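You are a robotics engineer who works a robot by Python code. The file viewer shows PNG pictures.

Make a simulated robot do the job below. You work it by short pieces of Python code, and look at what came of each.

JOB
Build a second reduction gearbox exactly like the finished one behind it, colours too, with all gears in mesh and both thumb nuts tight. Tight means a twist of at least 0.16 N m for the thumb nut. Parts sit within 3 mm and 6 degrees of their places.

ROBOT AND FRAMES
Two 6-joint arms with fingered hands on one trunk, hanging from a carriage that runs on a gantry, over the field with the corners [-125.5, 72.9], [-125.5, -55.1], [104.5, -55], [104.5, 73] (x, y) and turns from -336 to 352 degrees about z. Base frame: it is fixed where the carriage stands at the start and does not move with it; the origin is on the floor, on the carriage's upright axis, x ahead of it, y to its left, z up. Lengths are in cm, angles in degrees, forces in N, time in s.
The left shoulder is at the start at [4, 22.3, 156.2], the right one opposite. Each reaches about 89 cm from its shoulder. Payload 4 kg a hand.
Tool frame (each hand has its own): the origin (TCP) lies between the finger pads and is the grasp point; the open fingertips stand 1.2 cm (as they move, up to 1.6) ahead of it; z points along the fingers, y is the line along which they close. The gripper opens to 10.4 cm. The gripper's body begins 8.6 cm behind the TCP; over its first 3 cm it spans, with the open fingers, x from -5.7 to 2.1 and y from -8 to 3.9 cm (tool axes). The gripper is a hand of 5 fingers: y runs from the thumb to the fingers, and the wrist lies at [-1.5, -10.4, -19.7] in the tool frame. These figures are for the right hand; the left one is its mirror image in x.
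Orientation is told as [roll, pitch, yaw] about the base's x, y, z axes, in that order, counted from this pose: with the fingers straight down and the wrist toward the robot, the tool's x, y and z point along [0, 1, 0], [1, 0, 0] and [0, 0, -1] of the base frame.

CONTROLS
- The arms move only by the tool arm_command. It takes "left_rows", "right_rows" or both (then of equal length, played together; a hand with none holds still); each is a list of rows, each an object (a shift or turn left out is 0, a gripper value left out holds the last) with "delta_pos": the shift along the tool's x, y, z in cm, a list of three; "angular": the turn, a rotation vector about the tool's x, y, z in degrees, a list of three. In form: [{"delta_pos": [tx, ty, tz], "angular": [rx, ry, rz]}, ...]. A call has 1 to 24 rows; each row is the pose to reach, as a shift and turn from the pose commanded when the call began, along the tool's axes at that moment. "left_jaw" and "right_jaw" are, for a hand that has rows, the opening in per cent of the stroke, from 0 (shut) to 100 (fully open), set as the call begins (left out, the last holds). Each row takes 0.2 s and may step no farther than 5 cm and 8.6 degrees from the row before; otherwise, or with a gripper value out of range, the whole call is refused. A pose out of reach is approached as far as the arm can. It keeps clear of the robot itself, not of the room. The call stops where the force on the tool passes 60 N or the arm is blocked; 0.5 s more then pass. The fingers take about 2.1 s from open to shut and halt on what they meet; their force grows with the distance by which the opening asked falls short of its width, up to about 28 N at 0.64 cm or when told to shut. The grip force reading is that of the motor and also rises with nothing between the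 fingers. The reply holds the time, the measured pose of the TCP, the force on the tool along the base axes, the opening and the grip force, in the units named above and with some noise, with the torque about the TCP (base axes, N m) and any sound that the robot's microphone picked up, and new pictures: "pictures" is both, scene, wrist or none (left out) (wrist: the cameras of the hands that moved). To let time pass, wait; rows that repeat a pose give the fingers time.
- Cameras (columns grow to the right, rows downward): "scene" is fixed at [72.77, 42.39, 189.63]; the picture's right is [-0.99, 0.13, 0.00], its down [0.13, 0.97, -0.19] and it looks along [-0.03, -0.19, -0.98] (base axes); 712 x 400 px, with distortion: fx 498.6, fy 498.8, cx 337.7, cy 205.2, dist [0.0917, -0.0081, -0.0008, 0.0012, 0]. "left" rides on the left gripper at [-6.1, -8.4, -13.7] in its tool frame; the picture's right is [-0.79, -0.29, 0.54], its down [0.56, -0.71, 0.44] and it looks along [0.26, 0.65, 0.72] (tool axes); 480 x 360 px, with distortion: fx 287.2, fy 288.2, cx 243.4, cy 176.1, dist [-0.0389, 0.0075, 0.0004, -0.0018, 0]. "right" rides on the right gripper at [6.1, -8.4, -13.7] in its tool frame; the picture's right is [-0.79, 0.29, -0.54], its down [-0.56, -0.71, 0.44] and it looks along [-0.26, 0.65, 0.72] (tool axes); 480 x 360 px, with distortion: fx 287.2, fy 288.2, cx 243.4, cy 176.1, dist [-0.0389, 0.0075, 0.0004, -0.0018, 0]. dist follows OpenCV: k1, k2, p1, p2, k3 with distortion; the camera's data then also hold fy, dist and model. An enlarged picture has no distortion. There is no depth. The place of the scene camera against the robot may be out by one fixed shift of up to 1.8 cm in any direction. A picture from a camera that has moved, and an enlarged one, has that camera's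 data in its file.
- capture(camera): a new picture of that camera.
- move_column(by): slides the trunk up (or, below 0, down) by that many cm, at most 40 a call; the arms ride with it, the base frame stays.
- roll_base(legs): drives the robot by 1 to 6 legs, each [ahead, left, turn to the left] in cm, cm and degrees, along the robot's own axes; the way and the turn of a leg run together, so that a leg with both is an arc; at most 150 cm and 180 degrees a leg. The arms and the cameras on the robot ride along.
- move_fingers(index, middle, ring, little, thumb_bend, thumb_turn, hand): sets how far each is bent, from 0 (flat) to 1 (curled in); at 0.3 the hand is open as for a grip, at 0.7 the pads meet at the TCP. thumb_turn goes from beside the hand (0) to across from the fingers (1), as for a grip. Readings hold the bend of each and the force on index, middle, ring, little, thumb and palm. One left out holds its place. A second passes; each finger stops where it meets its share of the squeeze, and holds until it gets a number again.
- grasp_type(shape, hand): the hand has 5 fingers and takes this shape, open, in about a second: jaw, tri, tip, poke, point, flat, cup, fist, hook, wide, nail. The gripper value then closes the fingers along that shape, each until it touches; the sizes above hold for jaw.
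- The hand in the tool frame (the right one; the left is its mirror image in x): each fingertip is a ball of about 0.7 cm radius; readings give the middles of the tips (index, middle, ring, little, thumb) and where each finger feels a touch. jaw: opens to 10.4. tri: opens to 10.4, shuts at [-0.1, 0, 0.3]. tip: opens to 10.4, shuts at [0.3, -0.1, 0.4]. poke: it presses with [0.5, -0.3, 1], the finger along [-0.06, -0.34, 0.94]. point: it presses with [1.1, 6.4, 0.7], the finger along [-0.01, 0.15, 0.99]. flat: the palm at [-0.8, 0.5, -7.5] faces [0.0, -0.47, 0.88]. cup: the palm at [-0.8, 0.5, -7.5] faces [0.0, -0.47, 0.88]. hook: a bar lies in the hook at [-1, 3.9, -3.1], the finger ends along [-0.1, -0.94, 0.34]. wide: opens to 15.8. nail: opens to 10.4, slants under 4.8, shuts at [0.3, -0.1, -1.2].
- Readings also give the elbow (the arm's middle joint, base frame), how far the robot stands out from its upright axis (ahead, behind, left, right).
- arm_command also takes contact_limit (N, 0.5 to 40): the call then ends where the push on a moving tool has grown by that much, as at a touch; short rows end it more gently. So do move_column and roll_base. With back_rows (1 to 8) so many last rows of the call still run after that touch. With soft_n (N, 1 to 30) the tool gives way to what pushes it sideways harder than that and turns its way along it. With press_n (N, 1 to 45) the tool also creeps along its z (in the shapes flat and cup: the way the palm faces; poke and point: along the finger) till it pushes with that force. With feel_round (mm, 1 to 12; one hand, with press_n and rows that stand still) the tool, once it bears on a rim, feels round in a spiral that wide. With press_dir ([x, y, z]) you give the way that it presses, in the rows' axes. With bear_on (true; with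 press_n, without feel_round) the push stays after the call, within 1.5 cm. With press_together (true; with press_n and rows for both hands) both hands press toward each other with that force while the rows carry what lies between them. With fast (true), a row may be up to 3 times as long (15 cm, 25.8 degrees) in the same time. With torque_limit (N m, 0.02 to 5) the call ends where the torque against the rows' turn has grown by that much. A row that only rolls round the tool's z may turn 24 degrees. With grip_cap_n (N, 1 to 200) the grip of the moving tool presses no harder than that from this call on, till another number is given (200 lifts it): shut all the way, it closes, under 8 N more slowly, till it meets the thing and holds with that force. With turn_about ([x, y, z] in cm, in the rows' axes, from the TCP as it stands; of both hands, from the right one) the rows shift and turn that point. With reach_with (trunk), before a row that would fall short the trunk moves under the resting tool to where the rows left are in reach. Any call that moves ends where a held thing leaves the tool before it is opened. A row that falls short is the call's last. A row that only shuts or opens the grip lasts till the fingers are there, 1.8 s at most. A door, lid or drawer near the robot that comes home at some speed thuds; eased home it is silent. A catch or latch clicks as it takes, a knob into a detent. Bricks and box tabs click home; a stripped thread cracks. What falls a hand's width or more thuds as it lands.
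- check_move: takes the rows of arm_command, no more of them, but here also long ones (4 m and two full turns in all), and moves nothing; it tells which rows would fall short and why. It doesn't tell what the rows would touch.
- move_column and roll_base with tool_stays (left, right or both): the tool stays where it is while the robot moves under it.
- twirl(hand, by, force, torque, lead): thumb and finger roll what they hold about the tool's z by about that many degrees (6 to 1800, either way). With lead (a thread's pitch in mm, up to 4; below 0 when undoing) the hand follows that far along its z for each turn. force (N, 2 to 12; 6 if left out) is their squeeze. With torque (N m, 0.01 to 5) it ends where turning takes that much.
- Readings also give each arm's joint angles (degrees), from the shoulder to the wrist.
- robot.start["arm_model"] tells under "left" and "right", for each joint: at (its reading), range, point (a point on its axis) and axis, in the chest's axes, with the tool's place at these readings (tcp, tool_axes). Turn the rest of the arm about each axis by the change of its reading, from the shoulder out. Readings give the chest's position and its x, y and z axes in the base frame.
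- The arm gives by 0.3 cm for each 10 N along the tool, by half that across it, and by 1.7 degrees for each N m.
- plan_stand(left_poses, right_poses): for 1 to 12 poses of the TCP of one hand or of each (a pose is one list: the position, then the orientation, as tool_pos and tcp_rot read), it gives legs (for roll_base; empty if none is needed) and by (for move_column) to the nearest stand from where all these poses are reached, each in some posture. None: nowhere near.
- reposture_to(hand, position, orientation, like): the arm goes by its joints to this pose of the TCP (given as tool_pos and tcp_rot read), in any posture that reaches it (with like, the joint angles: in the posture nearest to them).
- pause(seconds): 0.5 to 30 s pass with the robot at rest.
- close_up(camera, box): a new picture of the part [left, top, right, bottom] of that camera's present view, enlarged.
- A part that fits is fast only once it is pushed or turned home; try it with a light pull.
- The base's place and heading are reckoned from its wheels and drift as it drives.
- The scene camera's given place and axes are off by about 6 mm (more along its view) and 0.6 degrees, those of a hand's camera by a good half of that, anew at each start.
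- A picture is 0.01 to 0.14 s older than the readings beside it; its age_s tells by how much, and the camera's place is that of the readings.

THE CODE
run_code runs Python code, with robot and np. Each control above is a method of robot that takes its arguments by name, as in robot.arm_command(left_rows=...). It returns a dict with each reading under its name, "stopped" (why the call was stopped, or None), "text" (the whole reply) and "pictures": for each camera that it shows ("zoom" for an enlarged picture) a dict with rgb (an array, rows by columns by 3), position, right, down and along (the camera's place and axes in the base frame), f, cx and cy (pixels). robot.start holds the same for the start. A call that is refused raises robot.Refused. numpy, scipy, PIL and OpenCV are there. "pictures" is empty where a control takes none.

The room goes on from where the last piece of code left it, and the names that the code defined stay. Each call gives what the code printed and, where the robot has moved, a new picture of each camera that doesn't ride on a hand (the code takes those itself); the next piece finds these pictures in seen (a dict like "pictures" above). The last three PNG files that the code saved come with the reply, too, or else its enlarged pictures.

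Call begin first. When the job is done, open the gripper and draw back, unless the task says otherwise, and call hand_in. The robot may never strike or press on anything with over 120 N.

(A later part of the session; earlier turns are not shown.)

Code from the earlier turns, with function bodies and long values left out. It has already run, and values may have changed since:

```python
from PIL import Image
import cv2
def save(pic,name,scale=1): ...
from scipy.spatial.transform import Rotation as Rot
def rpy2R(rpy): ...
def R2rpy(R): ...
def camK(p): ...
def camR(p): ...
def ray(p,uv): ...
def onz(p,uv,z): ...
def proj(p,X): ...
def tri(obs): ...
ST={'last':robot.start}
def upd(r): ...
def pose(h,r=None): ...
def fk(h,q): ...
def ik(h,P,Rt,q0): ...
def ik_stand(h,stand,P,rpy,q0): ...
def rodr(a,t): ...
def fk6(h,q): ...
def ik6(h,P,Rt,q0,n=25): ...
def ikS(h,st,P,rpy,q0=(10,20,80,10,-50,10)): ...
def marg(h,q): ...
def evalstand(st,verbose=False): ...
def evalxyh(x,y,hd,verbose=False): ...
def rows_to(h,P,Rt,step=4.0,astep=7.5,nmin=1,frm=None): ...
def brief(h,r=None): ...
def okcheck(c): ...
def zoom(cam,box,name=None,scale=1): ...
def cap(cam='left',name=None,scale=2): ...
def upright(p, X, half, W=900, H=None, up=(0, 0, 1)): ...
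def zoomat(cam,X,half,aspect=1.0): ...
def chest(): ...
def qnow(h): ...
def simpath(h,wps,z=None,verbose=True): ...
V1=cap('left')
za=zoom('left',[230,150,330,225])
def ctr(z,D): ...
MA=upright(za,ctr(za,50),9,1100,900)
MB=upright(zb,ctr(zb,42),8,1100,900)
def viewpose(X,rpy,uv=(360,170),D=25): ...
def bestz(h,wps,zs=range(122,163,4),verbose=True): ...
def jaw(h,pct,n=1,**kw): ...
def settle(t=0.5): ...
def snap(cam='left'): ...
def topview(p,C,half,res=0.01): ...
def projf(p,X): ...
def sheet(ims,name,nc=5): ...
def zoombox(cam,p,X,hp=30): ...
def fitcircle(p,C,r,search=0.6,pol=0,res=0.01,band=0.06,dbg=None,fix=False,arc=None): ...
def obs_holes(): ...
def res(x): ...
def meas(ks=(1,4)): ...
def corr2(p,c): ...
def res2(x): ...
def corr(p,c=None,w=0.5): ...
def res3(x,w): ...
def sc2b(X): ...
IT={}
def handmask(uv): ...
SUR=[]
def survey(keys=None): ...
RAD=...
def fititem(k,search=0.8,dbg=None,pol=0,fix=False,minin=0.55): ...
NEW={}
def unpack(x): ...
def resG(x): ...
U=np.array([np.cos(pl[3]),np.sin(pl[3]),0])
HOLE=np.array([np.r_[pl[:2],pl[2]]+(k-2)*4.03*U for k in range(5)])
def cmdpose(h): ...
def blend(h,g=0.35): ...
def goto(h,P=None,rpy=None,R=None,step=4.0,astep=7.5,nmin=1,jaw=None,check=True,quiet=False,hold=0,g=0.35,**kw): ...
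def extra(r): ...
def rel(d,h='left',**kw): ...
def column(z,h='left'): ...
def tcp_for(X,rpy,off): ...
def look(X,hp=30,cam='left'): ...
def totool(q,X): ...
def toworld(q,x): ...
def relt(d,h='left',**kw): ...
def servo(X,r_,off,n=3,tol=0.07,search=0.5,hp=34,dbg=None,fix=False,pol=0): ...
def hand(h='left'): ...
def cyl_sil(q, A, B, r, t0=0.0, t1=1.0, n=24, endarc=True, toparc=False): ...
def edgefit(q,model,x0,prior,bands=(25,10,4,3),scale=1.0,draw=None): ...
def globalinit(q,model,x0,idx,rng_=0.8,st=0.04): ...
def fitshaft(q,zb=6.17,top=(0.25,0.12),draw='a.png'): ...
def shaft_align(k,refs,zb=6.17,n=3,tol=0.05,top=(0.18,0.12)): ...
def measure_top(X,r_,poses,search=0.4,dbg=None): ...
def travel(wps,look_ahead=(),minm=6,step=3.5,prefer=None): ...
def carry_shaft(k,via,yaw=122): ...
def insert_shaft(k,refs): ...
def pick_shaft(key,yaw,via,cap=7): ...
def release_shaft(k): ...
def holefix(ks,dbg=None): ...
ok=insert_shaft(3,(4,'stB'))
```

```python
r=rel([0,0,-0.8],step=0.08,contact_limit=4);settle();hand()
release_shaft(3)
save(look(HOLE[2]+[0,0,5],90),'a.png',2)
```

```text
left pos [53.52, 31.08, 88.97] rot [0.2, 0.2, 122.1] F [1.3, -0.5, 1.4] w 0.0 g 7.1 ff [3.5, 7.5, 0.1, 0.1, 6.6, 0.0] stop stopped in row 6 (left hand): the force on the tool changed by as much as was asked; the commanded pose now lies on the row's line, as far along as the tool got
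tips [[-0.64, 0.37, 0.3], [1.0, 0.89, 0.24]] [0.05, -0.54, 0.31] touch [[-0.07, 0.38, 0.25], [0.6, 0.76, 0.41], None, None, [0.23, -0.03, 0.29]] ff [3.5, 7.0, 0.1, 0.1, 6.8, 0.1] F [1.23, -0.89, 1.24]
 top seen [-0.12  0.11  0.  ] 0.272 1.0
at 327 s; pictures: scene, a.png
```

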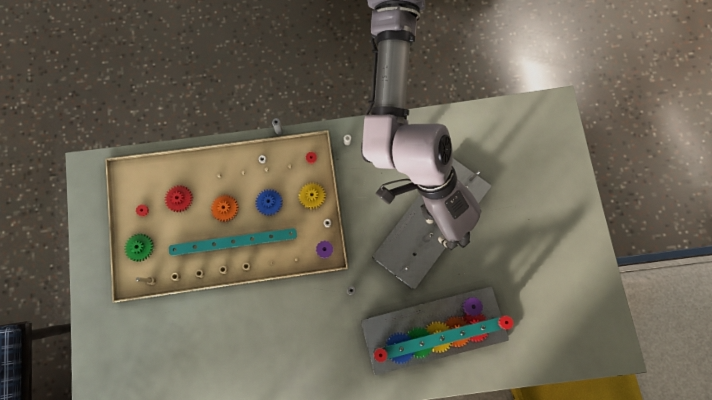

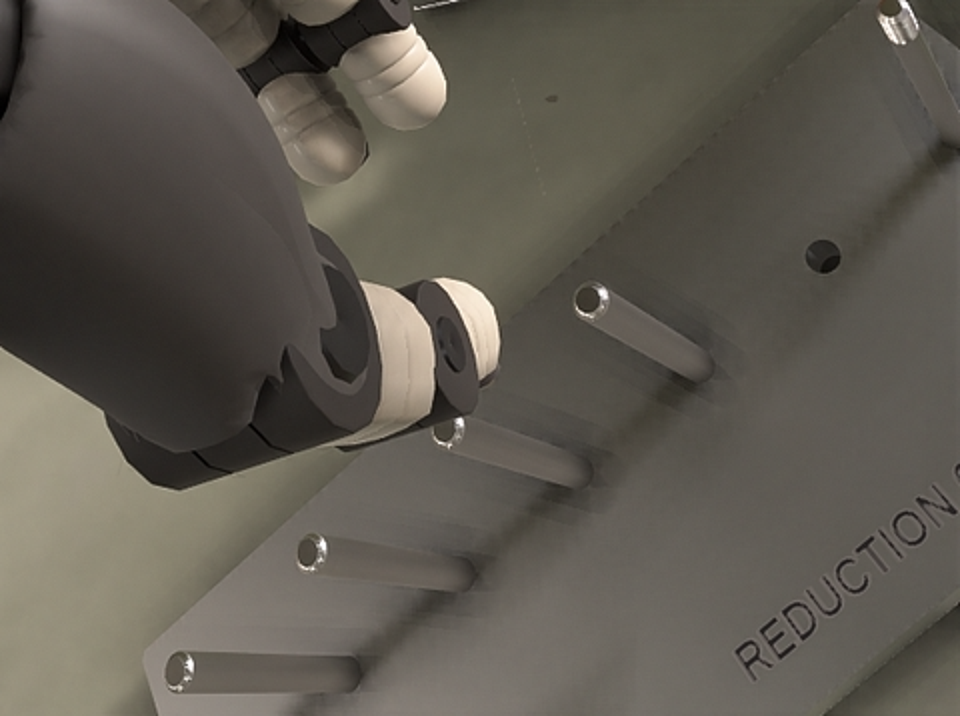

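```python
pick_shaft('s0',58,[([66,28,98],[0,0,110]),([88,27,98],[0,0,80])])
rel([0,0,4.5],quiet=True)
carry_shaft(4,[([88,27,99.5],[0,0,80]),([66,28,99.5],[0,0,110])])
ok=insert_shaft(4,('stB',));print(ok)
```

```text
trunk 146 margin 10.1
left pos [111.74, 31.47, 92.96] rot [-0.1, 0.0, 57.8] F [0.5, 0.2, -0.3] w 3.19 g 0.0 ff [0.0, 0.0, 0.0, 0.0, 0.0, 0.1] stop None
 servo [111.68  31.72  90.21] r 0.28 0.66 tool [0.22 0.16 2.72]
left pos [111.78, 31.59, 88.23] rot [-0.1, -0.1, 57.8] F [-0.4, 0.5, 0.1] w 3.19 g 0.0 ff [0.0, 0.0, 0.1, 0.1, 0.0, 0.0] stop None
tips [[-0.52, 0.75, 0.42], [1.05, 0.09, 0.29]] [0.01, -0.83, 0.27] touch [[-0.19, 0.52, 0.41], [0.35, 0.25, 0.36], None, None, [0.21, -0.11, 0.29]] ff [3.6, 2.0, 0.0, 0.0, 3.5, 0.0] F [-0.24, -0.03, 0.11]
left pos [111.68, 31.51, 94.81] rot [-0.1, -0.1, 57.8] F [0.9, -0.1, -0.8] w 0.0 g 5.1 ff [4.0, 2.0, 0.0, 0.1, 3.3, 0.0] stop None
tips [[-0.52, 0.75, 0.42], [1.0, 0.03, 0.4]] [0.01, -0.83, 0.27] touch [[-0.22, 0.48, 0.45], [0.49, 0.25, 0.28], None, None, [0.12, -0.2, 0.33]] ff [4.0, 1.9, 0.0, 0.0, 3.3, 0.0] F [-0.25, 0.08, -0.35]
shaft top [-0.03  0.13] bottom [0.24 0.09] r 0.398 tilt deg [ 2.72 -0.37] 0.97
left pos [56.34, 34.41, 91.9] rot [0.3, -0.3, 122.1] F [0.2, -0.2, -0.1] w 0.0 g 4.9 ff [6.2, 3.8, 0.0, 0.0, 5.6, 0.1] stop None
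tips [[-0.62, 0.63, 0.46], [1.03, 0.09, 0.41]] [0.0, -0.77, 0.21] touch [[-0.25, 0.38, 0.43], [0.46, 0.2, 0.26], None, None, [0.06, -0.16, 0.3]] ff [5.1, 3.6, 0.1, 0.0, 3.5, 0.0] F [-0.05, 0.23, -0.5]
 holefix [-0.08  0.05]
shaft top [0.03 0.13] bottom [ 0.31 -0.1 ] r 0.402 tilt deg [ 2.73 -2.28] 0.97
 err [ 0.13 -0.22 -1.64]
 holefix [ 0.01 -0.01]
shaft top [0.03 0.13] bottom [ 0.31 -0.11] r 0.402 tilt deg [ 2.76 -2.3 ] 0.97
 err [ 0.02  0.03 -0.55]
left pos [56.54, 34.05, 89.98] rot [-0.1, 0.1, 122.1] F [1.0, 0.2, 0.3] w 0.0 g 4.7 ff [4.7, 3.8, 0.1, 0.0, 3.5, 0.0] stop None
tips [[-0.62, 0.63, 0.46], [1.03, 0.09, 0.41]] [-0.01, -0.84, 0.38] touch [[-0.18, 0.44, 0.35], [0.52, 0.14, 0.3], None, None, [0.13, -0.2, 0.26]] ff [4.9, 3.9, 0.0, 0.1, 4.0, 0.0] F [0.22, -0.08, -0.21]
left pos [56.24, 33.84, 89.7] rot [-0.1, 0.0, 122.1] F [-0.2, 0.0, 2.3] w 0.0 g 7.2 ff [7.3, 4.7, 0.0, 0.0, 5.4, 0.0] stop stopped in row 6 (left hand): the force on the tool changed by as much as was asked; the commanded pose now lies on the row's line, as far along as the tool got
tips [[-0.62, 0.63, 0.46], [1.03, 0.09, 0.41]] [0.04, -0.64, 0.18] touch [[-0.2, 0.49, 0.38], [0.44, 0.27, 0.16], None, None, [0.12, -0.07, 0.37]] ff [7.2, 4.7, 0.0, 0.1, 5.4, 0.1] F [0.2, 0.18, 1.74]
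False
at 360 s; pictures: scene, a.png, b.png
```

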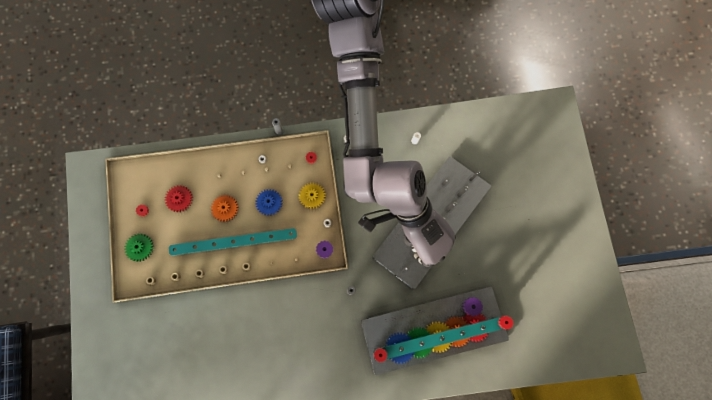

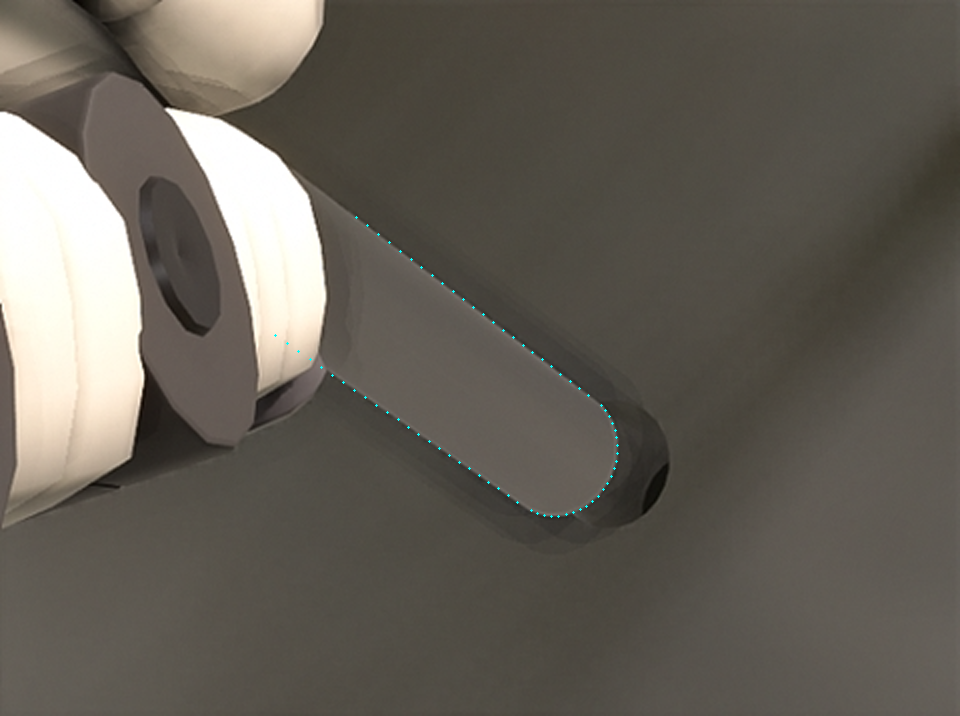

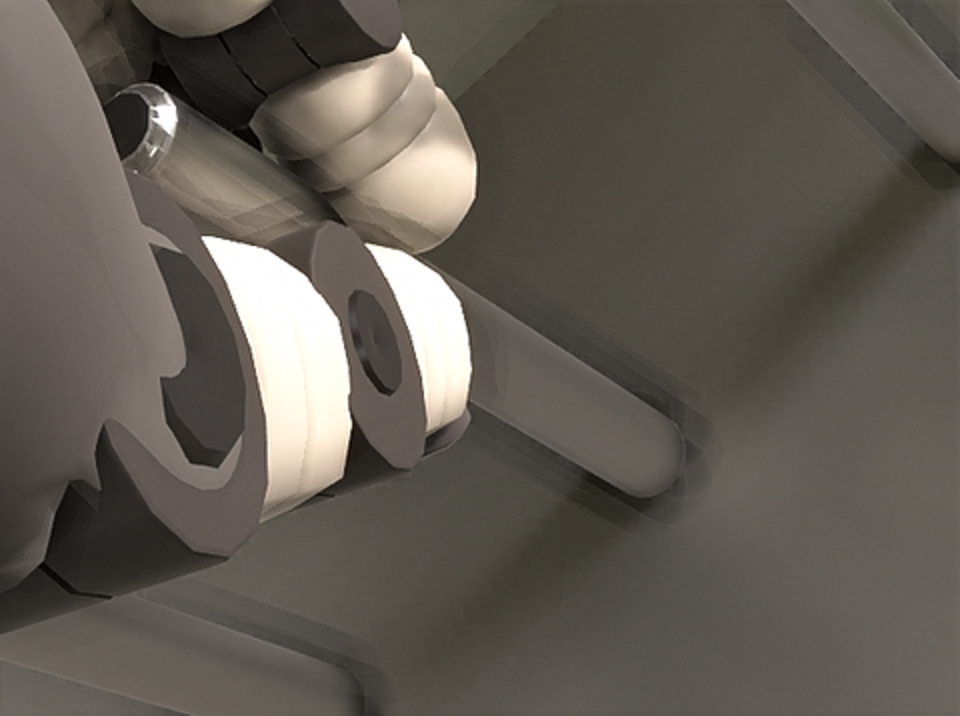

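```python
rel([0,0,0.8],step=0.2);settle();hand()
e,xs=shaft_align(4,('stB',),zb=5.78,n=4,tol=0.07,top=(0.12,0.13))
r=rel([e[0],e[1],e[2]-0.6],step=0.08,contact_limit=2.0);settle();hand()
q=look(HOLE[4]+[0,0,2],40);save(q,'b.png',2)
```

```text
left pos [56.32, 33.74, 90.34] rot [-0.1, 0.1, 122.1] F [0.2, -0.2, -0.9] w 0.0 g 7.1 ff [6.1, 4.5, 0.0, 0.1, 4.9, 0.0] stop None
tips [[-0.62, 0.63, 0.46], [1.01, 0.02, 0.41]] [0.04, -0.64, 0.18] touch [[-0.19, 0.43, 0.27], [0.49, 0.32, 0.18], None, None, [0.1, -0.08, 0.38]] ff [6.1, 4.5, 0.0, 0.0, 4.9, 0.0] F [0.13, -0.01, -0.41]
 holefix [ 0.02 -0.04]
shaft top [0.04 0.14] bottom [ 0.2  -0.18] r 0.398 tilt deg [ 1.65 -3.3 ] 0.99
 err [ 0.04  0.38 -0.59]
 holefix [-0.04 -0.05]
shaft top [0.04 0.14] bottom [ 0.2  -0.18] r 0.398 tilt deg [ 1.65 -3.28] 1.0
 err [-0.08 -0.04 -0.53]
 holefix [-0.02  0.16]
shaft top [0.04 0.14] bottom [ 0.2  -0.17] r 0.398 tilt deg [ 1.65 -3.29] 1.0
 err [-0.    0.   -0.54]
left pos [56.37, 34.11, 89.59] rot [-0.1, 0.1, 122.1] F [-0.1, 0.2, -0.3] w 0.0 g 6.0 ff [6.0, 5.0, 0.0, 0.0, 3.8, 0.0] stop stopped in row 13 (left hand): the force on the tool changed by as much as was asked; the commanded pose now lies on the row's line, as far along as the tool got
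tips [[-0.62, 0.63, 0.46], [0.96, 0.11, 0.3]] [0.04, -0.64, 0.18] touch [[-0.19, 0.45, 0.34], [0.47, 0.2, 0.29], None, None, [-0.03, -0.13, 0.32]] ff [5.9, 4.8, 0.0, 0.0, 3.8, 0.1] F [-0.32, 0.32, 0.5]
at 367 s; pictures: scene, a.png, b.png
```

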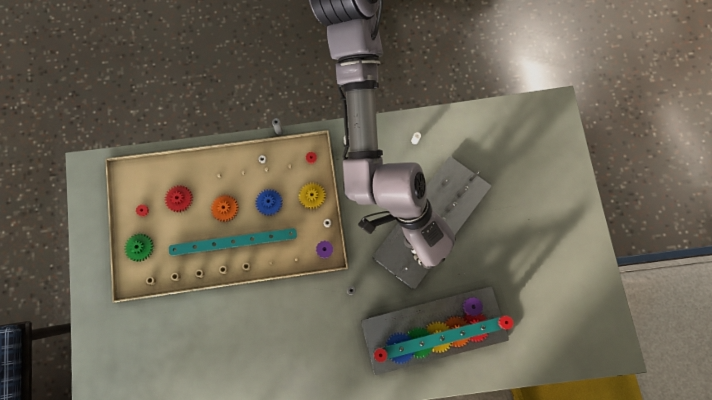

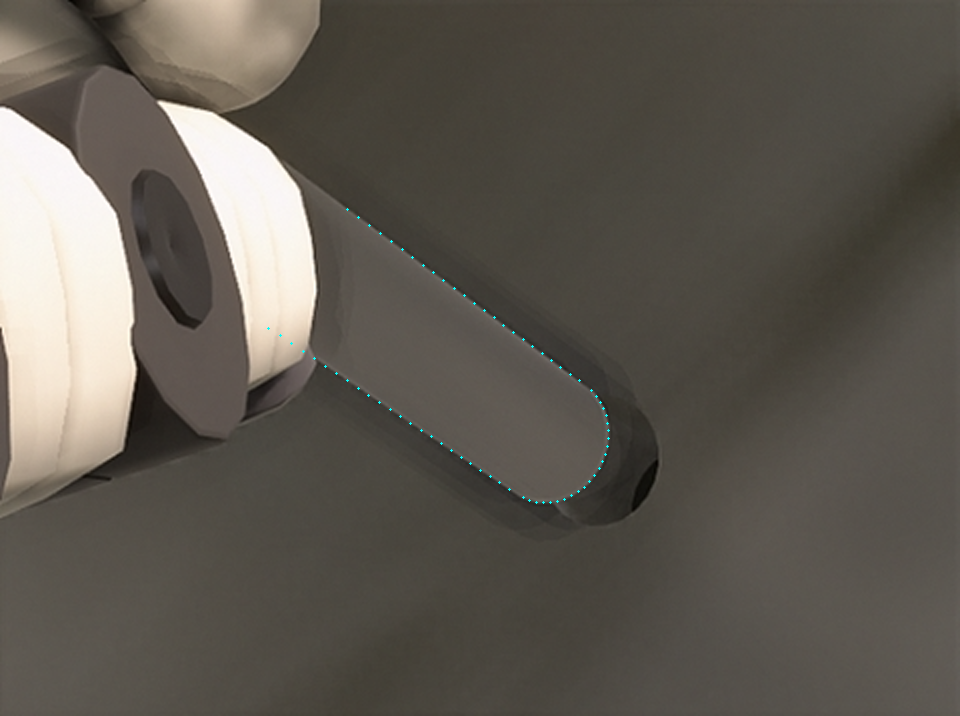

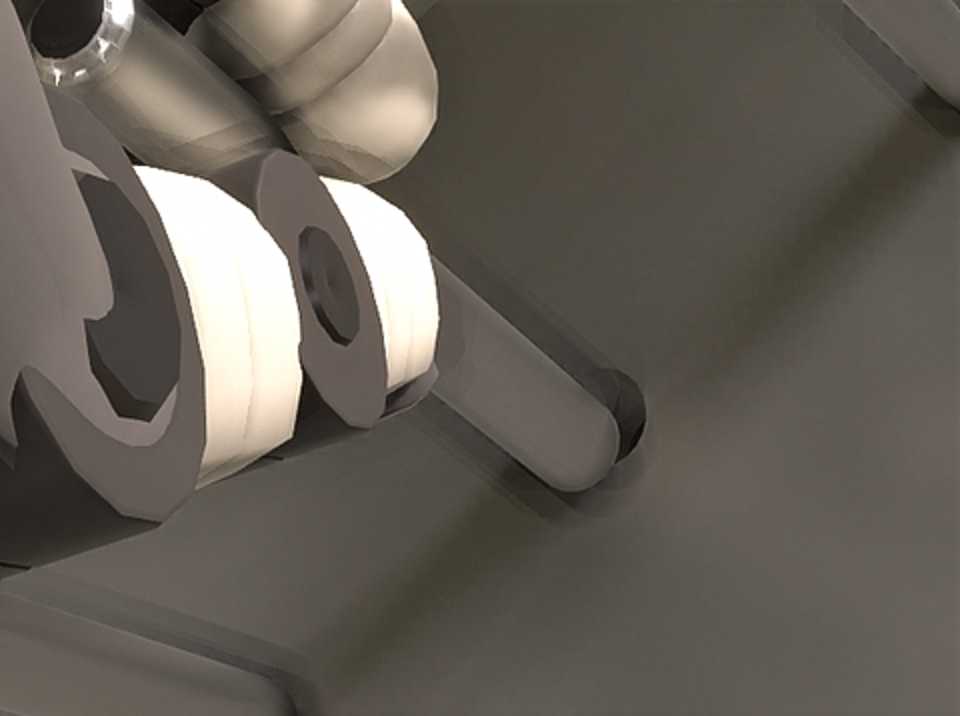

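```python
q=look(toworld(corr(snap()),[0.1,0.1,4.8]),30);zb=q['tcp'][2]-84.03-0.11;print('zb',zb)
xs=fitshaft(q,zb,(0.1,0.13));dbg=[]
W,rr,inl=fitcircle(q,HOLE[4],0.41,search=0.3,fix=True,dbg=dbg);print('hole',W-HOLE[4],inl,'shaft',toworld(q,[xs[2],xs[3],zb])-HOLE[4]);holefix(['stB'],dbg)
rel([0,0,1.2],step=0.3);rel(-0.9*U,quiet=True);settle();hand()
o1=holefix([4],dbg);o2=holefix(['stB'],dbg);print(o1-o2);sheet(dbg,'b.png')
q=look(toworld(corr(snap()),[0.1,0.1,4.8]),30);xs=fitshaft(q,zb,(0.1,0.13),draw='c.png')
```

```text
zb 5.488952773677567
shaft top [0.04 0.14] bottom [ 0.42 -0.3 ] r 0.393 tilt deg [ 4.27 -4.82] 0.99
hole [-0.14 -0.21  0.  ] 0.57 shaft [-0.06 -0.25  0.11]
 holefix [-0.   -0.02]
left pos [56.36, 34.09, 90.91] rot [-0.1, 0.1, 122.1] F [-0.1, -0.1, -1.2] w 0.0 g 6.9 ff [6.6, 5.0, 0.0, 0.0, 4.4, 0.0] stop None
tips [[-0.62, 0.63, 0.46], [1.01, -0.03, 0.4]] [-0.02, -0.7, 0.23] touch [[-0.21, 0.34, 0.24], [0.55, 0.22, 0.33], None, None, [0.0, -0.11, 0.26]] ff [6.7, 4.9, 0.0, 0.1, 4.4, 0.0] F [-0.01, -0.43, -0.22]
 holefix [-0.07 -0.04]
 holefix [-0.15 -0.02]
[ 0.08 -0.01  0.  ]
shaft top [0.05 0.14] bottom [ 0.27 -0.44] r 0.393 tilt deg [ 2.41 -6.42] 0.99
at 370 s; pictures: scene, a.png, b.png, c.png
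```

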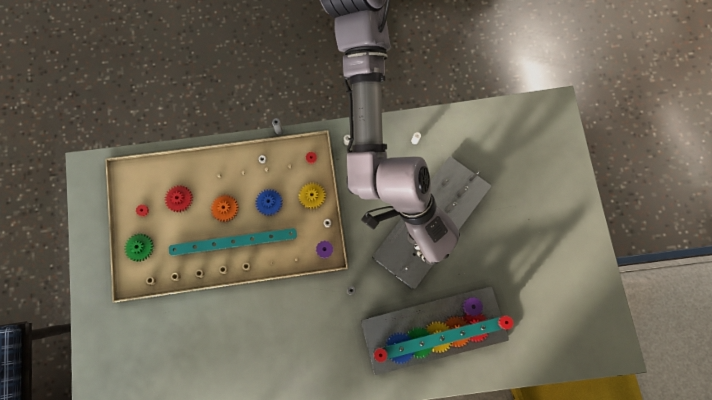

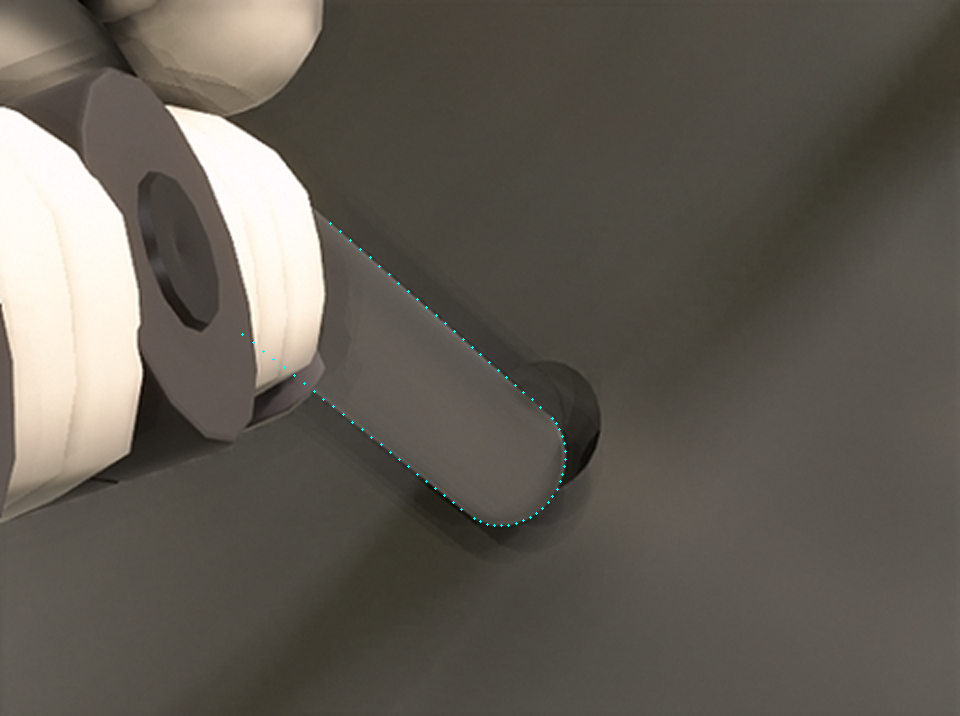

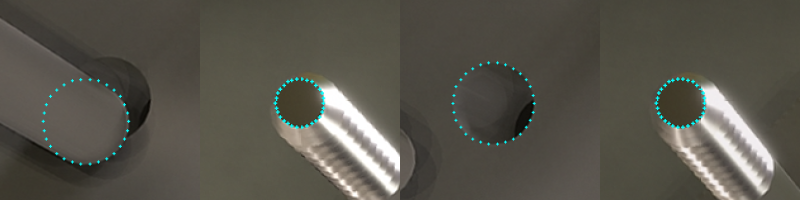

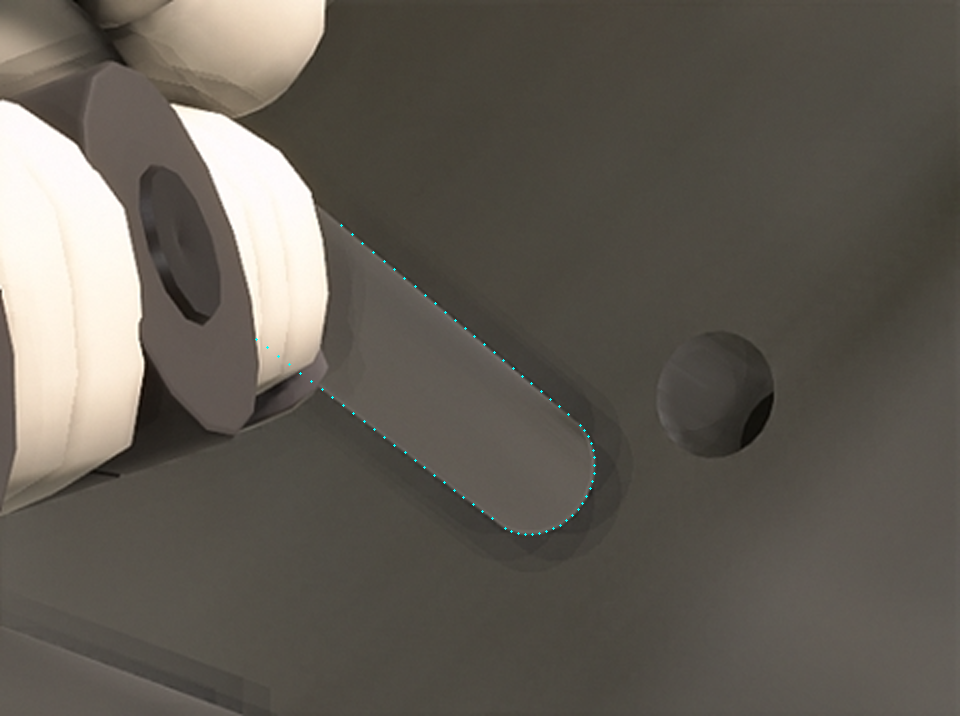

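```python
def level(axis_tool,about_tool,h='left'):
    pc,Rc=cmdpose(h);a=Rc@np.array(axis_tool,float);a/=np.linalg.norm(a);w=np.cross(a,[0,0,-1.]);ang=np.arcsin(np.linalg.norm(w))
    Rn=Rot.from_rotvec(w/max(np.linalg.norm(w),1e-9)*ang).as_matrix()@Rc;B=pc+Rc@np.array(about_tool,float)
    return goto(h,B-Rn@np.array(about_tool,float),R=Rn,astep=2.5,g=0,quiet=True)
level([xs[2]-xs[0],xs[3]-xs[1],zb-0.35],[xs[2],xs[3],zb]);settle();brief('left')
o1=holefix([4]);o2=holefix(['stB']);bias=o1-o2;print(bias)
for i in range(4):
    settle();off=holefix(['stB'])+bias;q=look(toworld(corr(snap()),[0.1,0.1,4.8]),30);xs=fitshaft(q,zb,(0.05,0.14))
    e=HOLE[4]+off-toworld(q,[xs[2],xs[3],zb]);print(' err',e)
    if np.linalg.norm(e[:2])<0.07 and e[2]>-0.6: break
    rel([e[0],e[1],max(min(e[2]+0.45,0),-0.8)],quiet=True,step=0.3)
r=rel([0,0,e[2]-0.6],step=0.08,contact_limit=2.0);settle();hand()
q=look(HOLE[4]+[0,0,2],40);save(q,'b.png',2)
```

```text
left pos [55.93, 32.8, 90.94] rot [-2.3, -6.3, 122.2] F [-0.23, -0.05, -0.61] w 0.0 g 7.1 ff [6.6, 5.0, 0.0, 0.0, 4.4, 0.0] stop None
 holefix [0.03 0.02]
 holefix [-0.05  0.03]
[ 0.09 -0.02  0.  ]
 holefix [-0.05  0.03]
shaft top [0.05 0.14] bottom [ 0.27 -0.43] r 0.392 tilt deg [ 2.48 -6.29] 0.96
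 err [ 0.49  0.91 -1.4 ]
 holefix [-0.01  0.01]
shaft top [0.05 0.14] bottom [ 0.27 -0.41] r 0.392 tilt deg [ 2.43 -6.08] 0.97
 err [ 0.04  0.03 -0.43]
left pos [56.3, 33.77, 89.1] rot [-2.3, -6.3, 122.2] F [0.3, -0.1, 0.2] w 0.0 g 7.8 ff [6.6, 5.6, 0.0, 0.1, 4.7, 0.0] stop None
tips [[-0.62, 0.63, 0.46], [1.01, 0.1, 0.42]] [-0.02, -0.7, 0.23] touch [[-0.22, 0.38, 0.32], [0.47, 0.23, 0.31], None, None, [0.07, -0.04, 0.28]] ff [6.7, 5.5, 0.0, 0.1, 4.6, 0.0] F [0.13, 0.07, -0.46]
at 377 s; pictures: scene, a.png, b.png
```

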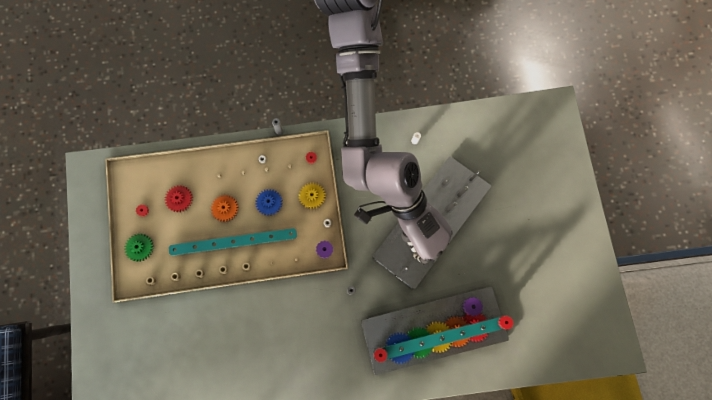

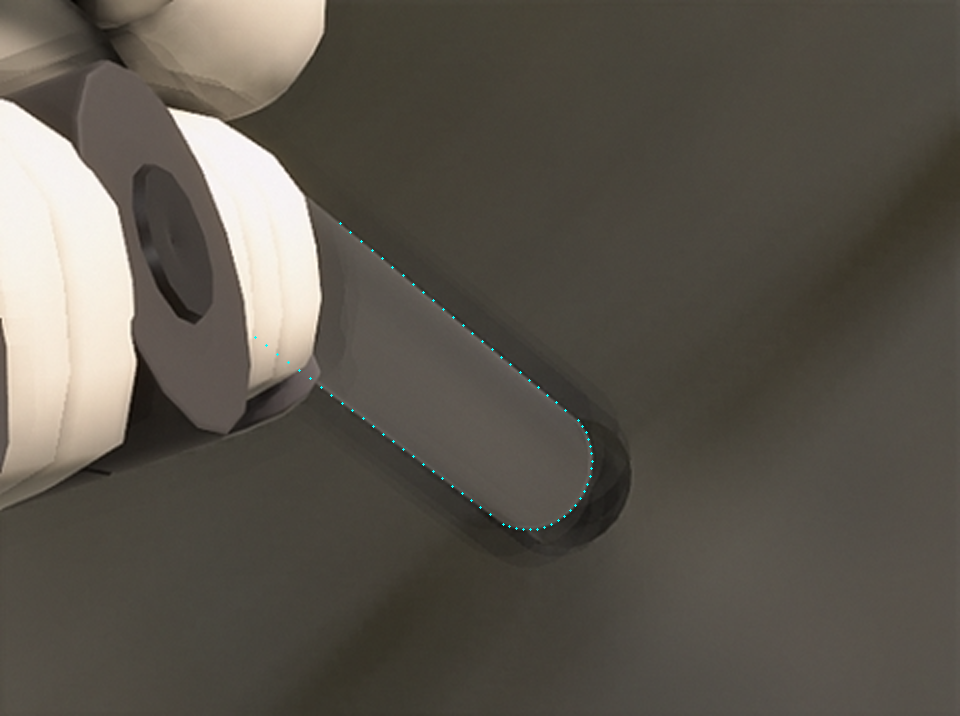

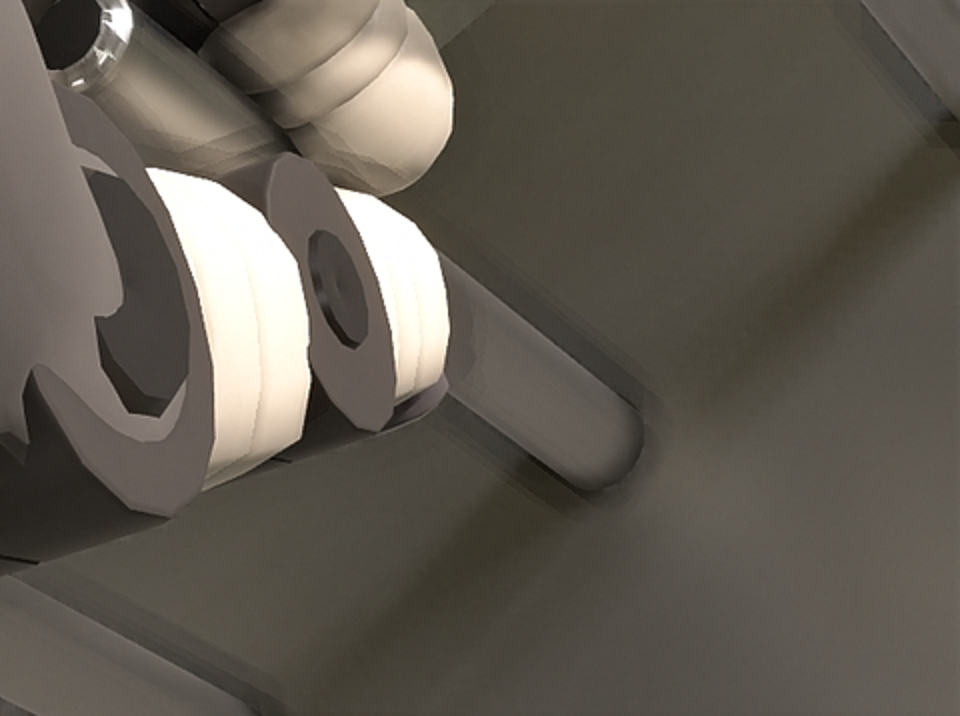

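```python
r=rel([0,0,-1.5],step=0.08,contact_limit=3.5);settle();hand()
jaw('left',25);settle();rel([0,0,6],step=1.5,quiet=True)
goto('left',[53,26,97],[0,0,130],quiet=True)
for k in range(5): IT['t%d'%k]=HOLE[k]+[0,0,6.35];RAD['t%d'%k]=0.273
tk=['t%d'%k for k in range(5)]+['stA','stB','pin'];n0=len(SUR)
for P_,r_ in [([48,20,96],[0,0,135]),([45,24,96.5],[0,15,125]),([53,17,96],[0,-10,150]),([42,22,96],[0,0,150]),([52,30,97],[0,18,130]),([50,20,95],[0,-10,110])]:
    m=simpath('left',[(P_,r_)],verbose=False)
    if m<2: print('skip',P_);continue
    goto('left',P_,r_,quiet=True);survey(tk)
dbg=[]
for k in tk: NEW[k]=fititem(k,search=0.4,dbg=dbg)
print(np.array([NEW['t%d'%k]-HOLE[k] for k in range(5)]))
sheet([cv2.resize(d,(130,130),interpolation=cv2.INTER_AREA) for d in dbg],'a.png',10)
```

```text
left pos [56.27, 33.97, 88.27] rot [-2.3, -6.3, 122.2] F [1.0, 0.5, 1.5] w 0.0 g 7.4 ff [6.5, 5.2, 0.0, 0.0, 5.1, 0.0] stop stopped in row 14 (left hand): the force on the tool changed by as much as was asked; the commanded pose now lies on the row's line, as far along as the tool got
tips [[-0.61, 0.65, 0.36], [1.02, -0.01, 0.33]] [0.0, -0.68, 0.21] touch [[-0.2, 0.39, 0.34], [0.48, 0.25, 0.17], None, None, [0.11, -0.2, 0.29]] ff [6.5, 5.3, 0.0, 0.0, 5.1, 0.0] F [0.15, -0.18, 1.3]
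20 ['pin', 't1', 't2', 't3', 't4']
21 ['pin', 't1', 't2', 't3', 't4']
22 ['pin', 't0', 't1', 't2', 't3', 't4']
23 ['pin', 't0', 't1', 't2']
24 ['stB', 't3', 't4']
25 ['stB', 't2', 't3', 't4']
t0 [44.62 22.76 90.44] d [-0.07  0.1   0.06] [0.01, 0.01] r [0.27 0.27] [22, 23]
t1 [47.54 25.51 90.51] d [-0.03  0.04  0.13] [0.03, 0.07, 0.03, 0.05] r [0.27 0.27 0.27 0.27] [20, 21, 22, 23]
t2 [50.43 28.3  90.59] d [-0.04  0.01  0.21] [0.03, 0.06, 0.06, 0.05, 0.05] r [0.27 0.27 0.27 0.27 0.27] [20, 21, 22, 23, 25]
t3 [53.32 31.08 90.59] d [-0.03 -0.02  0.22] [0.03, 0.04, 0.06, 0.02, 0.06] r [0.27 0.27 0.27 0.27 0.27] [20, 21, 22, 24, 25]
t4 [56.17 33.88 90.58] d [-0.07 -0.03  0.21] [0.03, 0.04, 0.05, 0.03, 0.06] r [0.27 0.28 0.27 0.27 0.27] [20, 21, 22, 24, 25]
stA [41.54 19.82 90.87] d [-0.12  0.09 -0.17] [0.05, 0.04, 0.03] r [0.19 0.19 0.19] [15, 16, 17]
stB [59.21 36.88 91.12] d [-0.06 -0.01  0.07] [0.03, 0.05, 0.05, 0.07] r [0.19 0.19 0.2  0.19] [18, 19, 24, 25]
pin [47.45 19.83 87.85] d [0.   0.01 0.01] [0.03, 0.08, 0.01, 0.02, 0.05, 0.08, 0.04, 0.05] r [0.29 0.29 0.3  0.29 0.3  0.3  0.29 0.3 ] [14, 15, 16, 17, 20, 21, 22, 23]
[[-0.07  0.1   6.41]
 [-0.03  0.04  6.48]
 [-0.04  0.01  6.56]
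 [-0.03 -0.02  6.57]
 [-0.07 -0.03  6.56]]
at 395 s; pictures: scene, a.png
```

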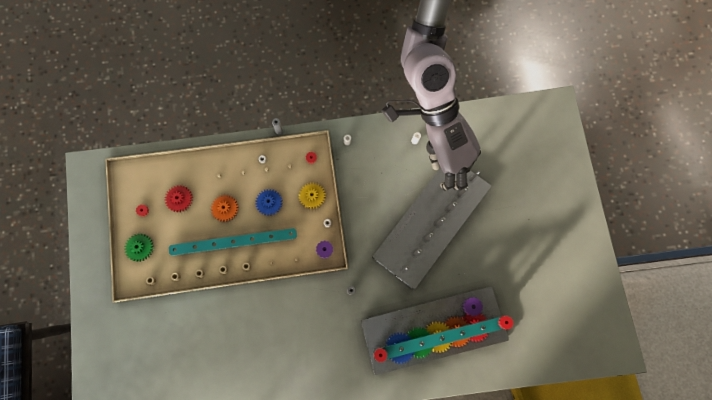

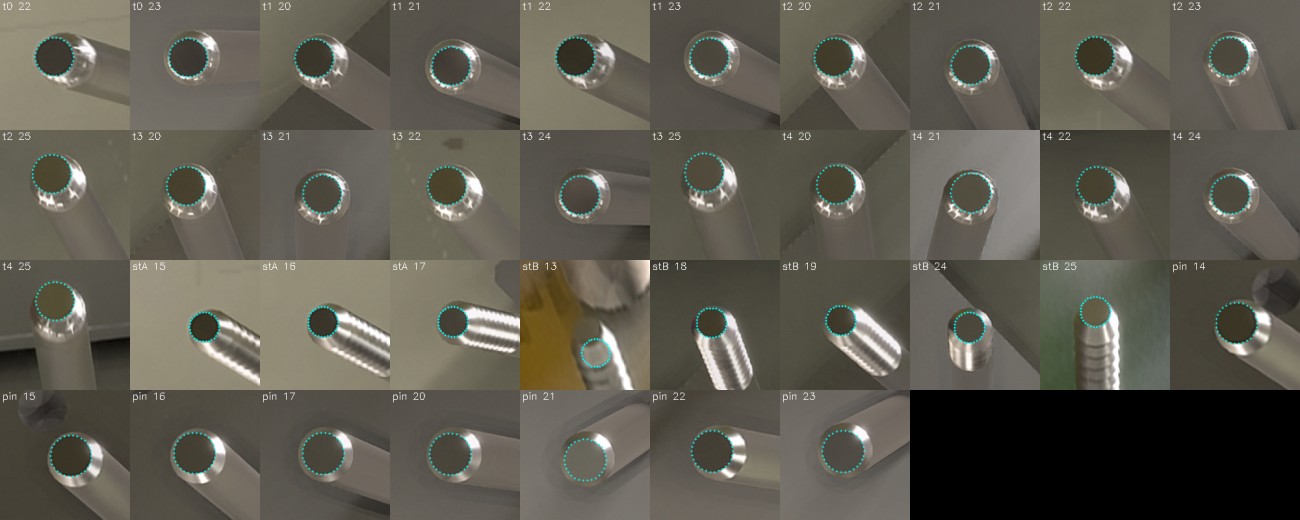

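```python
def fixup(up,z):
    # move an upright picture to the calibrated camera pose
    zz=dict(z);zz['tcp'],zz['Rt'],zz['h']=V1['tcp'],V1['Rt'],'left';qc=corr(zz);dR=camR(qc)@camR(z).T
    q=dict(up);q['position']=qc['position'];q['right'],q['down'],q['along']=(dR@camR(up)).T;return q
mb=fixup(MB,zb_ if 'zb_' in dir() else za) if False else None
MBc=fixup(MB,za);MAc=fixup(MA,za)
def zat(q,uv,B):
    o,v=ray(q,uv);t=((B[:2]-o[:2])@v[:2])/(v[:2]@v[:2]);return (o+t*v)[2]
B4=onz(MBc,(393,696),84.03);BP=onz(MBc,(667,719),84.03);print(B4,BP)
print('shaft top',zat(MBc,(389,289),B4)-84.03,'bridge top',zat(MBc,(389,299),B4)-84.03,'nut top',zat(MBc,(679,238),BP)-84.03)
for k in range(5): IT['t%d'%k]=HOLE[k]+[-0.04,0.02,6.52]
```

```text
[62.82 51.67 84.03] [67.   52.13 84.03]
shaft top 6.518653173443255 bridge top 6.367043562591789 nut top 7.538090043990735
at 395 s; pictures: none, as the robot has not moved
```

```python
goto('left',[60,22,102],[0,0,110],quiet=True);goto('left',[78,28,108],[0,0,80],quiet=True)
print(chest(),qnow('left'))
# handshake pose: tool -x up
Rs=np.array([[0,0,-1],[-np.cos(np.radians(20)),np.sin(np.radians(20)),0],[np.sin(np.radians(20)),np.cos(np.radians(20)),0]],float).T
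print(np.linalg.det(Rs),R2rpy(Rs))
for P_ in ([80,36,118],[80,42,118],[80,40,124]): print(simpath('left',[(P_,R2rpy(Rs))]))
```

```text
(97.59, -34.79, np.float64(65.73907699643954), 145.95) [  4.   33.  111.2  19.8 -78.1  25.1]
1.0 [-90.   0. 160.]
[ 80.  36. 118.] [-90.   0. 160.] [  1.  17.  89. -73. -41. 172.] 4.06
-100
[ 80.  42. 118.] [-90.   0. 160.] [ 11.  18.  77. -75. -37. 172.] 6.07
-100
[ 80.  40. 124.] [-90.   0. 160.] [  9.  18.  91. -61. -42. 166.] 0.0
6.426191015951872
at 398 s; pictures: scene
```

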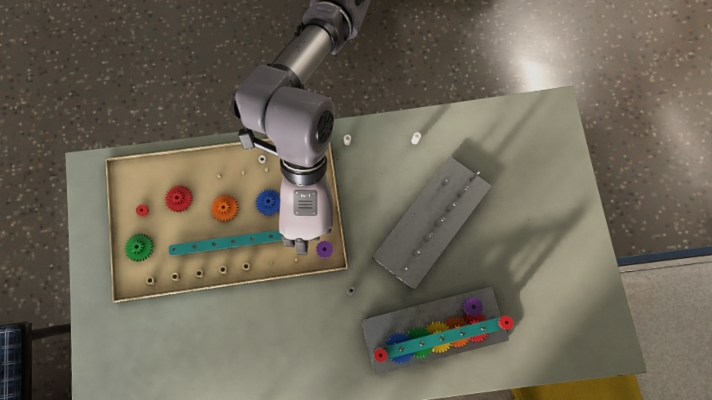

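```python
a_=np.radians(35);Rs=np.array([[0,0,-1],[-np.cos(a_),np.sin(a_),0],[np.sin(a_),np.cos(a_),0]],float).T
print(simpath('left',[([80,36,121],R2rpy(Rs))]))
goto('left',[80,36,121],R=Rs)
def profile(name,x0=0.0):
    settle();p,R=pose('left');z=zoomat('scene',p+R@[0,-1,-4],8.5)
    ys=np.arange(-10,10,0.02);zs=np.arange(-11,3,0.02)
    r=ST['last'];X=p+(np.stack([np.full((len(zs),len(ys)),x0),ys[None,:]+0*zs[:,None],zs[:,None]+0*ys[None,:]],-1))@R.T+SOFF
    uv=projf(z,X.reshape(-1,3)).reshape(len(zs),len(ys),2).astype(np.float32)
    I=cv2.remap(np.ascontiguousarray(z['rgb']),uv[...,0],uv[...,1],cv2.INTER_CUBIC)
    for y in range(-10,10):
        cv2.line(I,(int((y+10)*50),0),(int((y+10)*50),700),(0,255,255) if y==0 else (120,120,120),1);cv2.putText(I,str(y),(int((y+10)*50)+2,12),0,0.4,(255,255,0),1)
    for zz in range(-11,3):
        cv2.line(I,(0,int((zz+11)*50)),(1000,int((zz+11)*50)),(0,255,255) if zz==0 else (120,120,120),1);cv2.putText(I,str(zz),(2,int((zz+11)*50)+12),0,0.4,(255,255,0),1)
    for t in r['left_fingertips']: cv2.circle(I,(int((t[1]+10)*50),int((t[2]+11)*50)),35,(255,0,0),1)
    Image.fromarray(I).save(name)
SOFF=np.array([-0.9,0.4,0])
jaw('left',26);profile('a.png');jaw('left',11);profile('b.png')
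```

```text
[ 80.  36. 121.] [-90.   0. 145.] [ -4.  28.  95. -60. -29. 172.] 2.94
-100
Traceback (most recent call last):
  File "code57", line 4, in <module>
    goto('left',[80,36,121],R=Rs)
    ~~~~^^^^^^^^^^^^^^^^^^^^^^^^^
  File "code36", line 20, in goto
    if not okcheck(c): raise RuntimeError('check: '+c['text'])
                       ^^^^^^^^^^^^^^^^^^^^^^^^^^^^^^^^^^^^^^^
RuntimeError: check: left hand would fall short: row 15 (row 15: joint 6 at its end (1 is at the shoulder); short by 0.3 cm and 3.0 degrees; another posture of the arm reaches the last pose; with reach_with the robot looks for a place from which the rows are in reach)
left fingertips at the last pose, as now bent (base frame): [[78.6, 37.3, 121.6], [78.6, 37.3, 119.9], [77.5, 30.8, 118.3], [77.3, 30.2, 116.7], [81.9, 34.9, 120.9]]
at 398 s; pictures: scene
```

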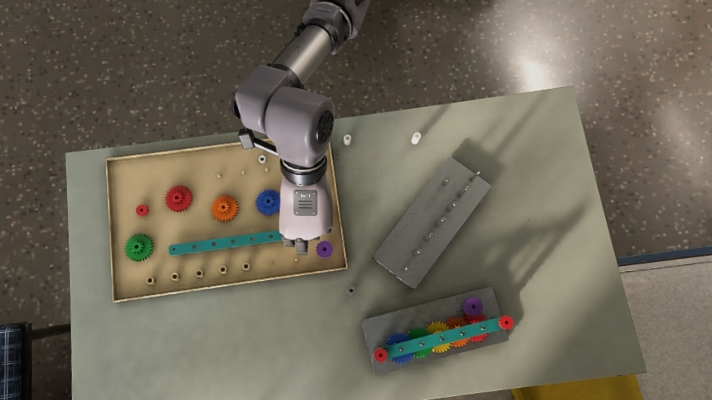

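```python
best=[]
for P_ in ([88,38,122],[84,40,124],[90,34,122],[88,42,126]):
  for ang in (20,35,50):
    xx=-(np.array([72.77,42.39,189.63])-P_);xx/=np.linalg.norm(xx);zz=np.array([np.sin(np.radians(ang)),np.cos(np.radians(ang)),0]);zz-=xx*(zz@xx);zz/=np.linalg.norm(zz)
    Rs=np.array([xx,np.cross(zz,xx),zz]).T;best.append((simpath('left',[(P_,R2rpy(Rs))],verbose=False),P_,Rs))
best.sort(key=lambda a:-a[0]);print([(round(b[0],1),b[1]) for b in best[:4]])
goto('left',best[0][1],R=best[0][2])
def profile(name,x0=0.0):
    settle();p,R=pose('left');z=zoomat('scene',p+R@[0,-1,-4],8.5)
    ys=np.arange(-10,10,0.02);zs=np.arange(-11,3,0.02)
    r=ST['last'];X=p+(np.stack([np.full((len(zs),len(ys)),x0),ys[None,:]+0*zs[:,None],zs[:,None]+0*ys[None,:]],-1))@R.T+SOFF
    uv=projf(z,X.reshape(-1,3)).reshape(len(zs),len(ys),2).astype(np.float32)
    I=cv2.remap(np.ascontiguousarray(z['rgb']),uv[...,0],uv[...,1],cv2.INTER_CUBIC)
    for y in range(-10,10):
        cv2.line(I,(int((y+10)*50),0),(int((y+10)*50),700),(0,255,255) if y==0 else (120,120,120),1);cv2.putText(I,str(y),(int((y+10)*50)+2,12),0,0.4,(255,255,0),1)
    for zz in range(-11,3):
        cv2.line(I,(0,int((zz+11)*50)),(1000,int((zz+11)*50)),(0,255,255) if zz==0 else (120,120,120),1);cv2.putText(I,str(zz),(2,int((zz+11)*50)+12),0,0.4,(255,255,0),1)
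    for t in r['left_fingertips']: cv2.circle(I,(int((t[1]+10)*50),int((t[2]+11)*50)),35,(255,0,0),1)
    Image.fromarray(I).save(name)
SOFF=np.array([-0.9,0.4,0])
jaw('left',26);profile('a.png');jaw('left',11);profile('b.png')
```

```text
[(np.float64(23.1), [90, 34, 122]), (np.float64(21.1), [90, 34, 122]), (np.float64(16.1), [90, 34, 122]), (np.float64(13.7), [88, 42, 126])]
left pos [90.1, 33.76, 121.94] rot [-96.5, 14.7, 130.1] F [0.5, 0.1, -0.3] w 2.68 g 0.1 ff [0.0, 0.1, 0.1, 0.0, 0.1, 0.0] stop None
at 404 s; pictures: scene, a.png, b.png
```

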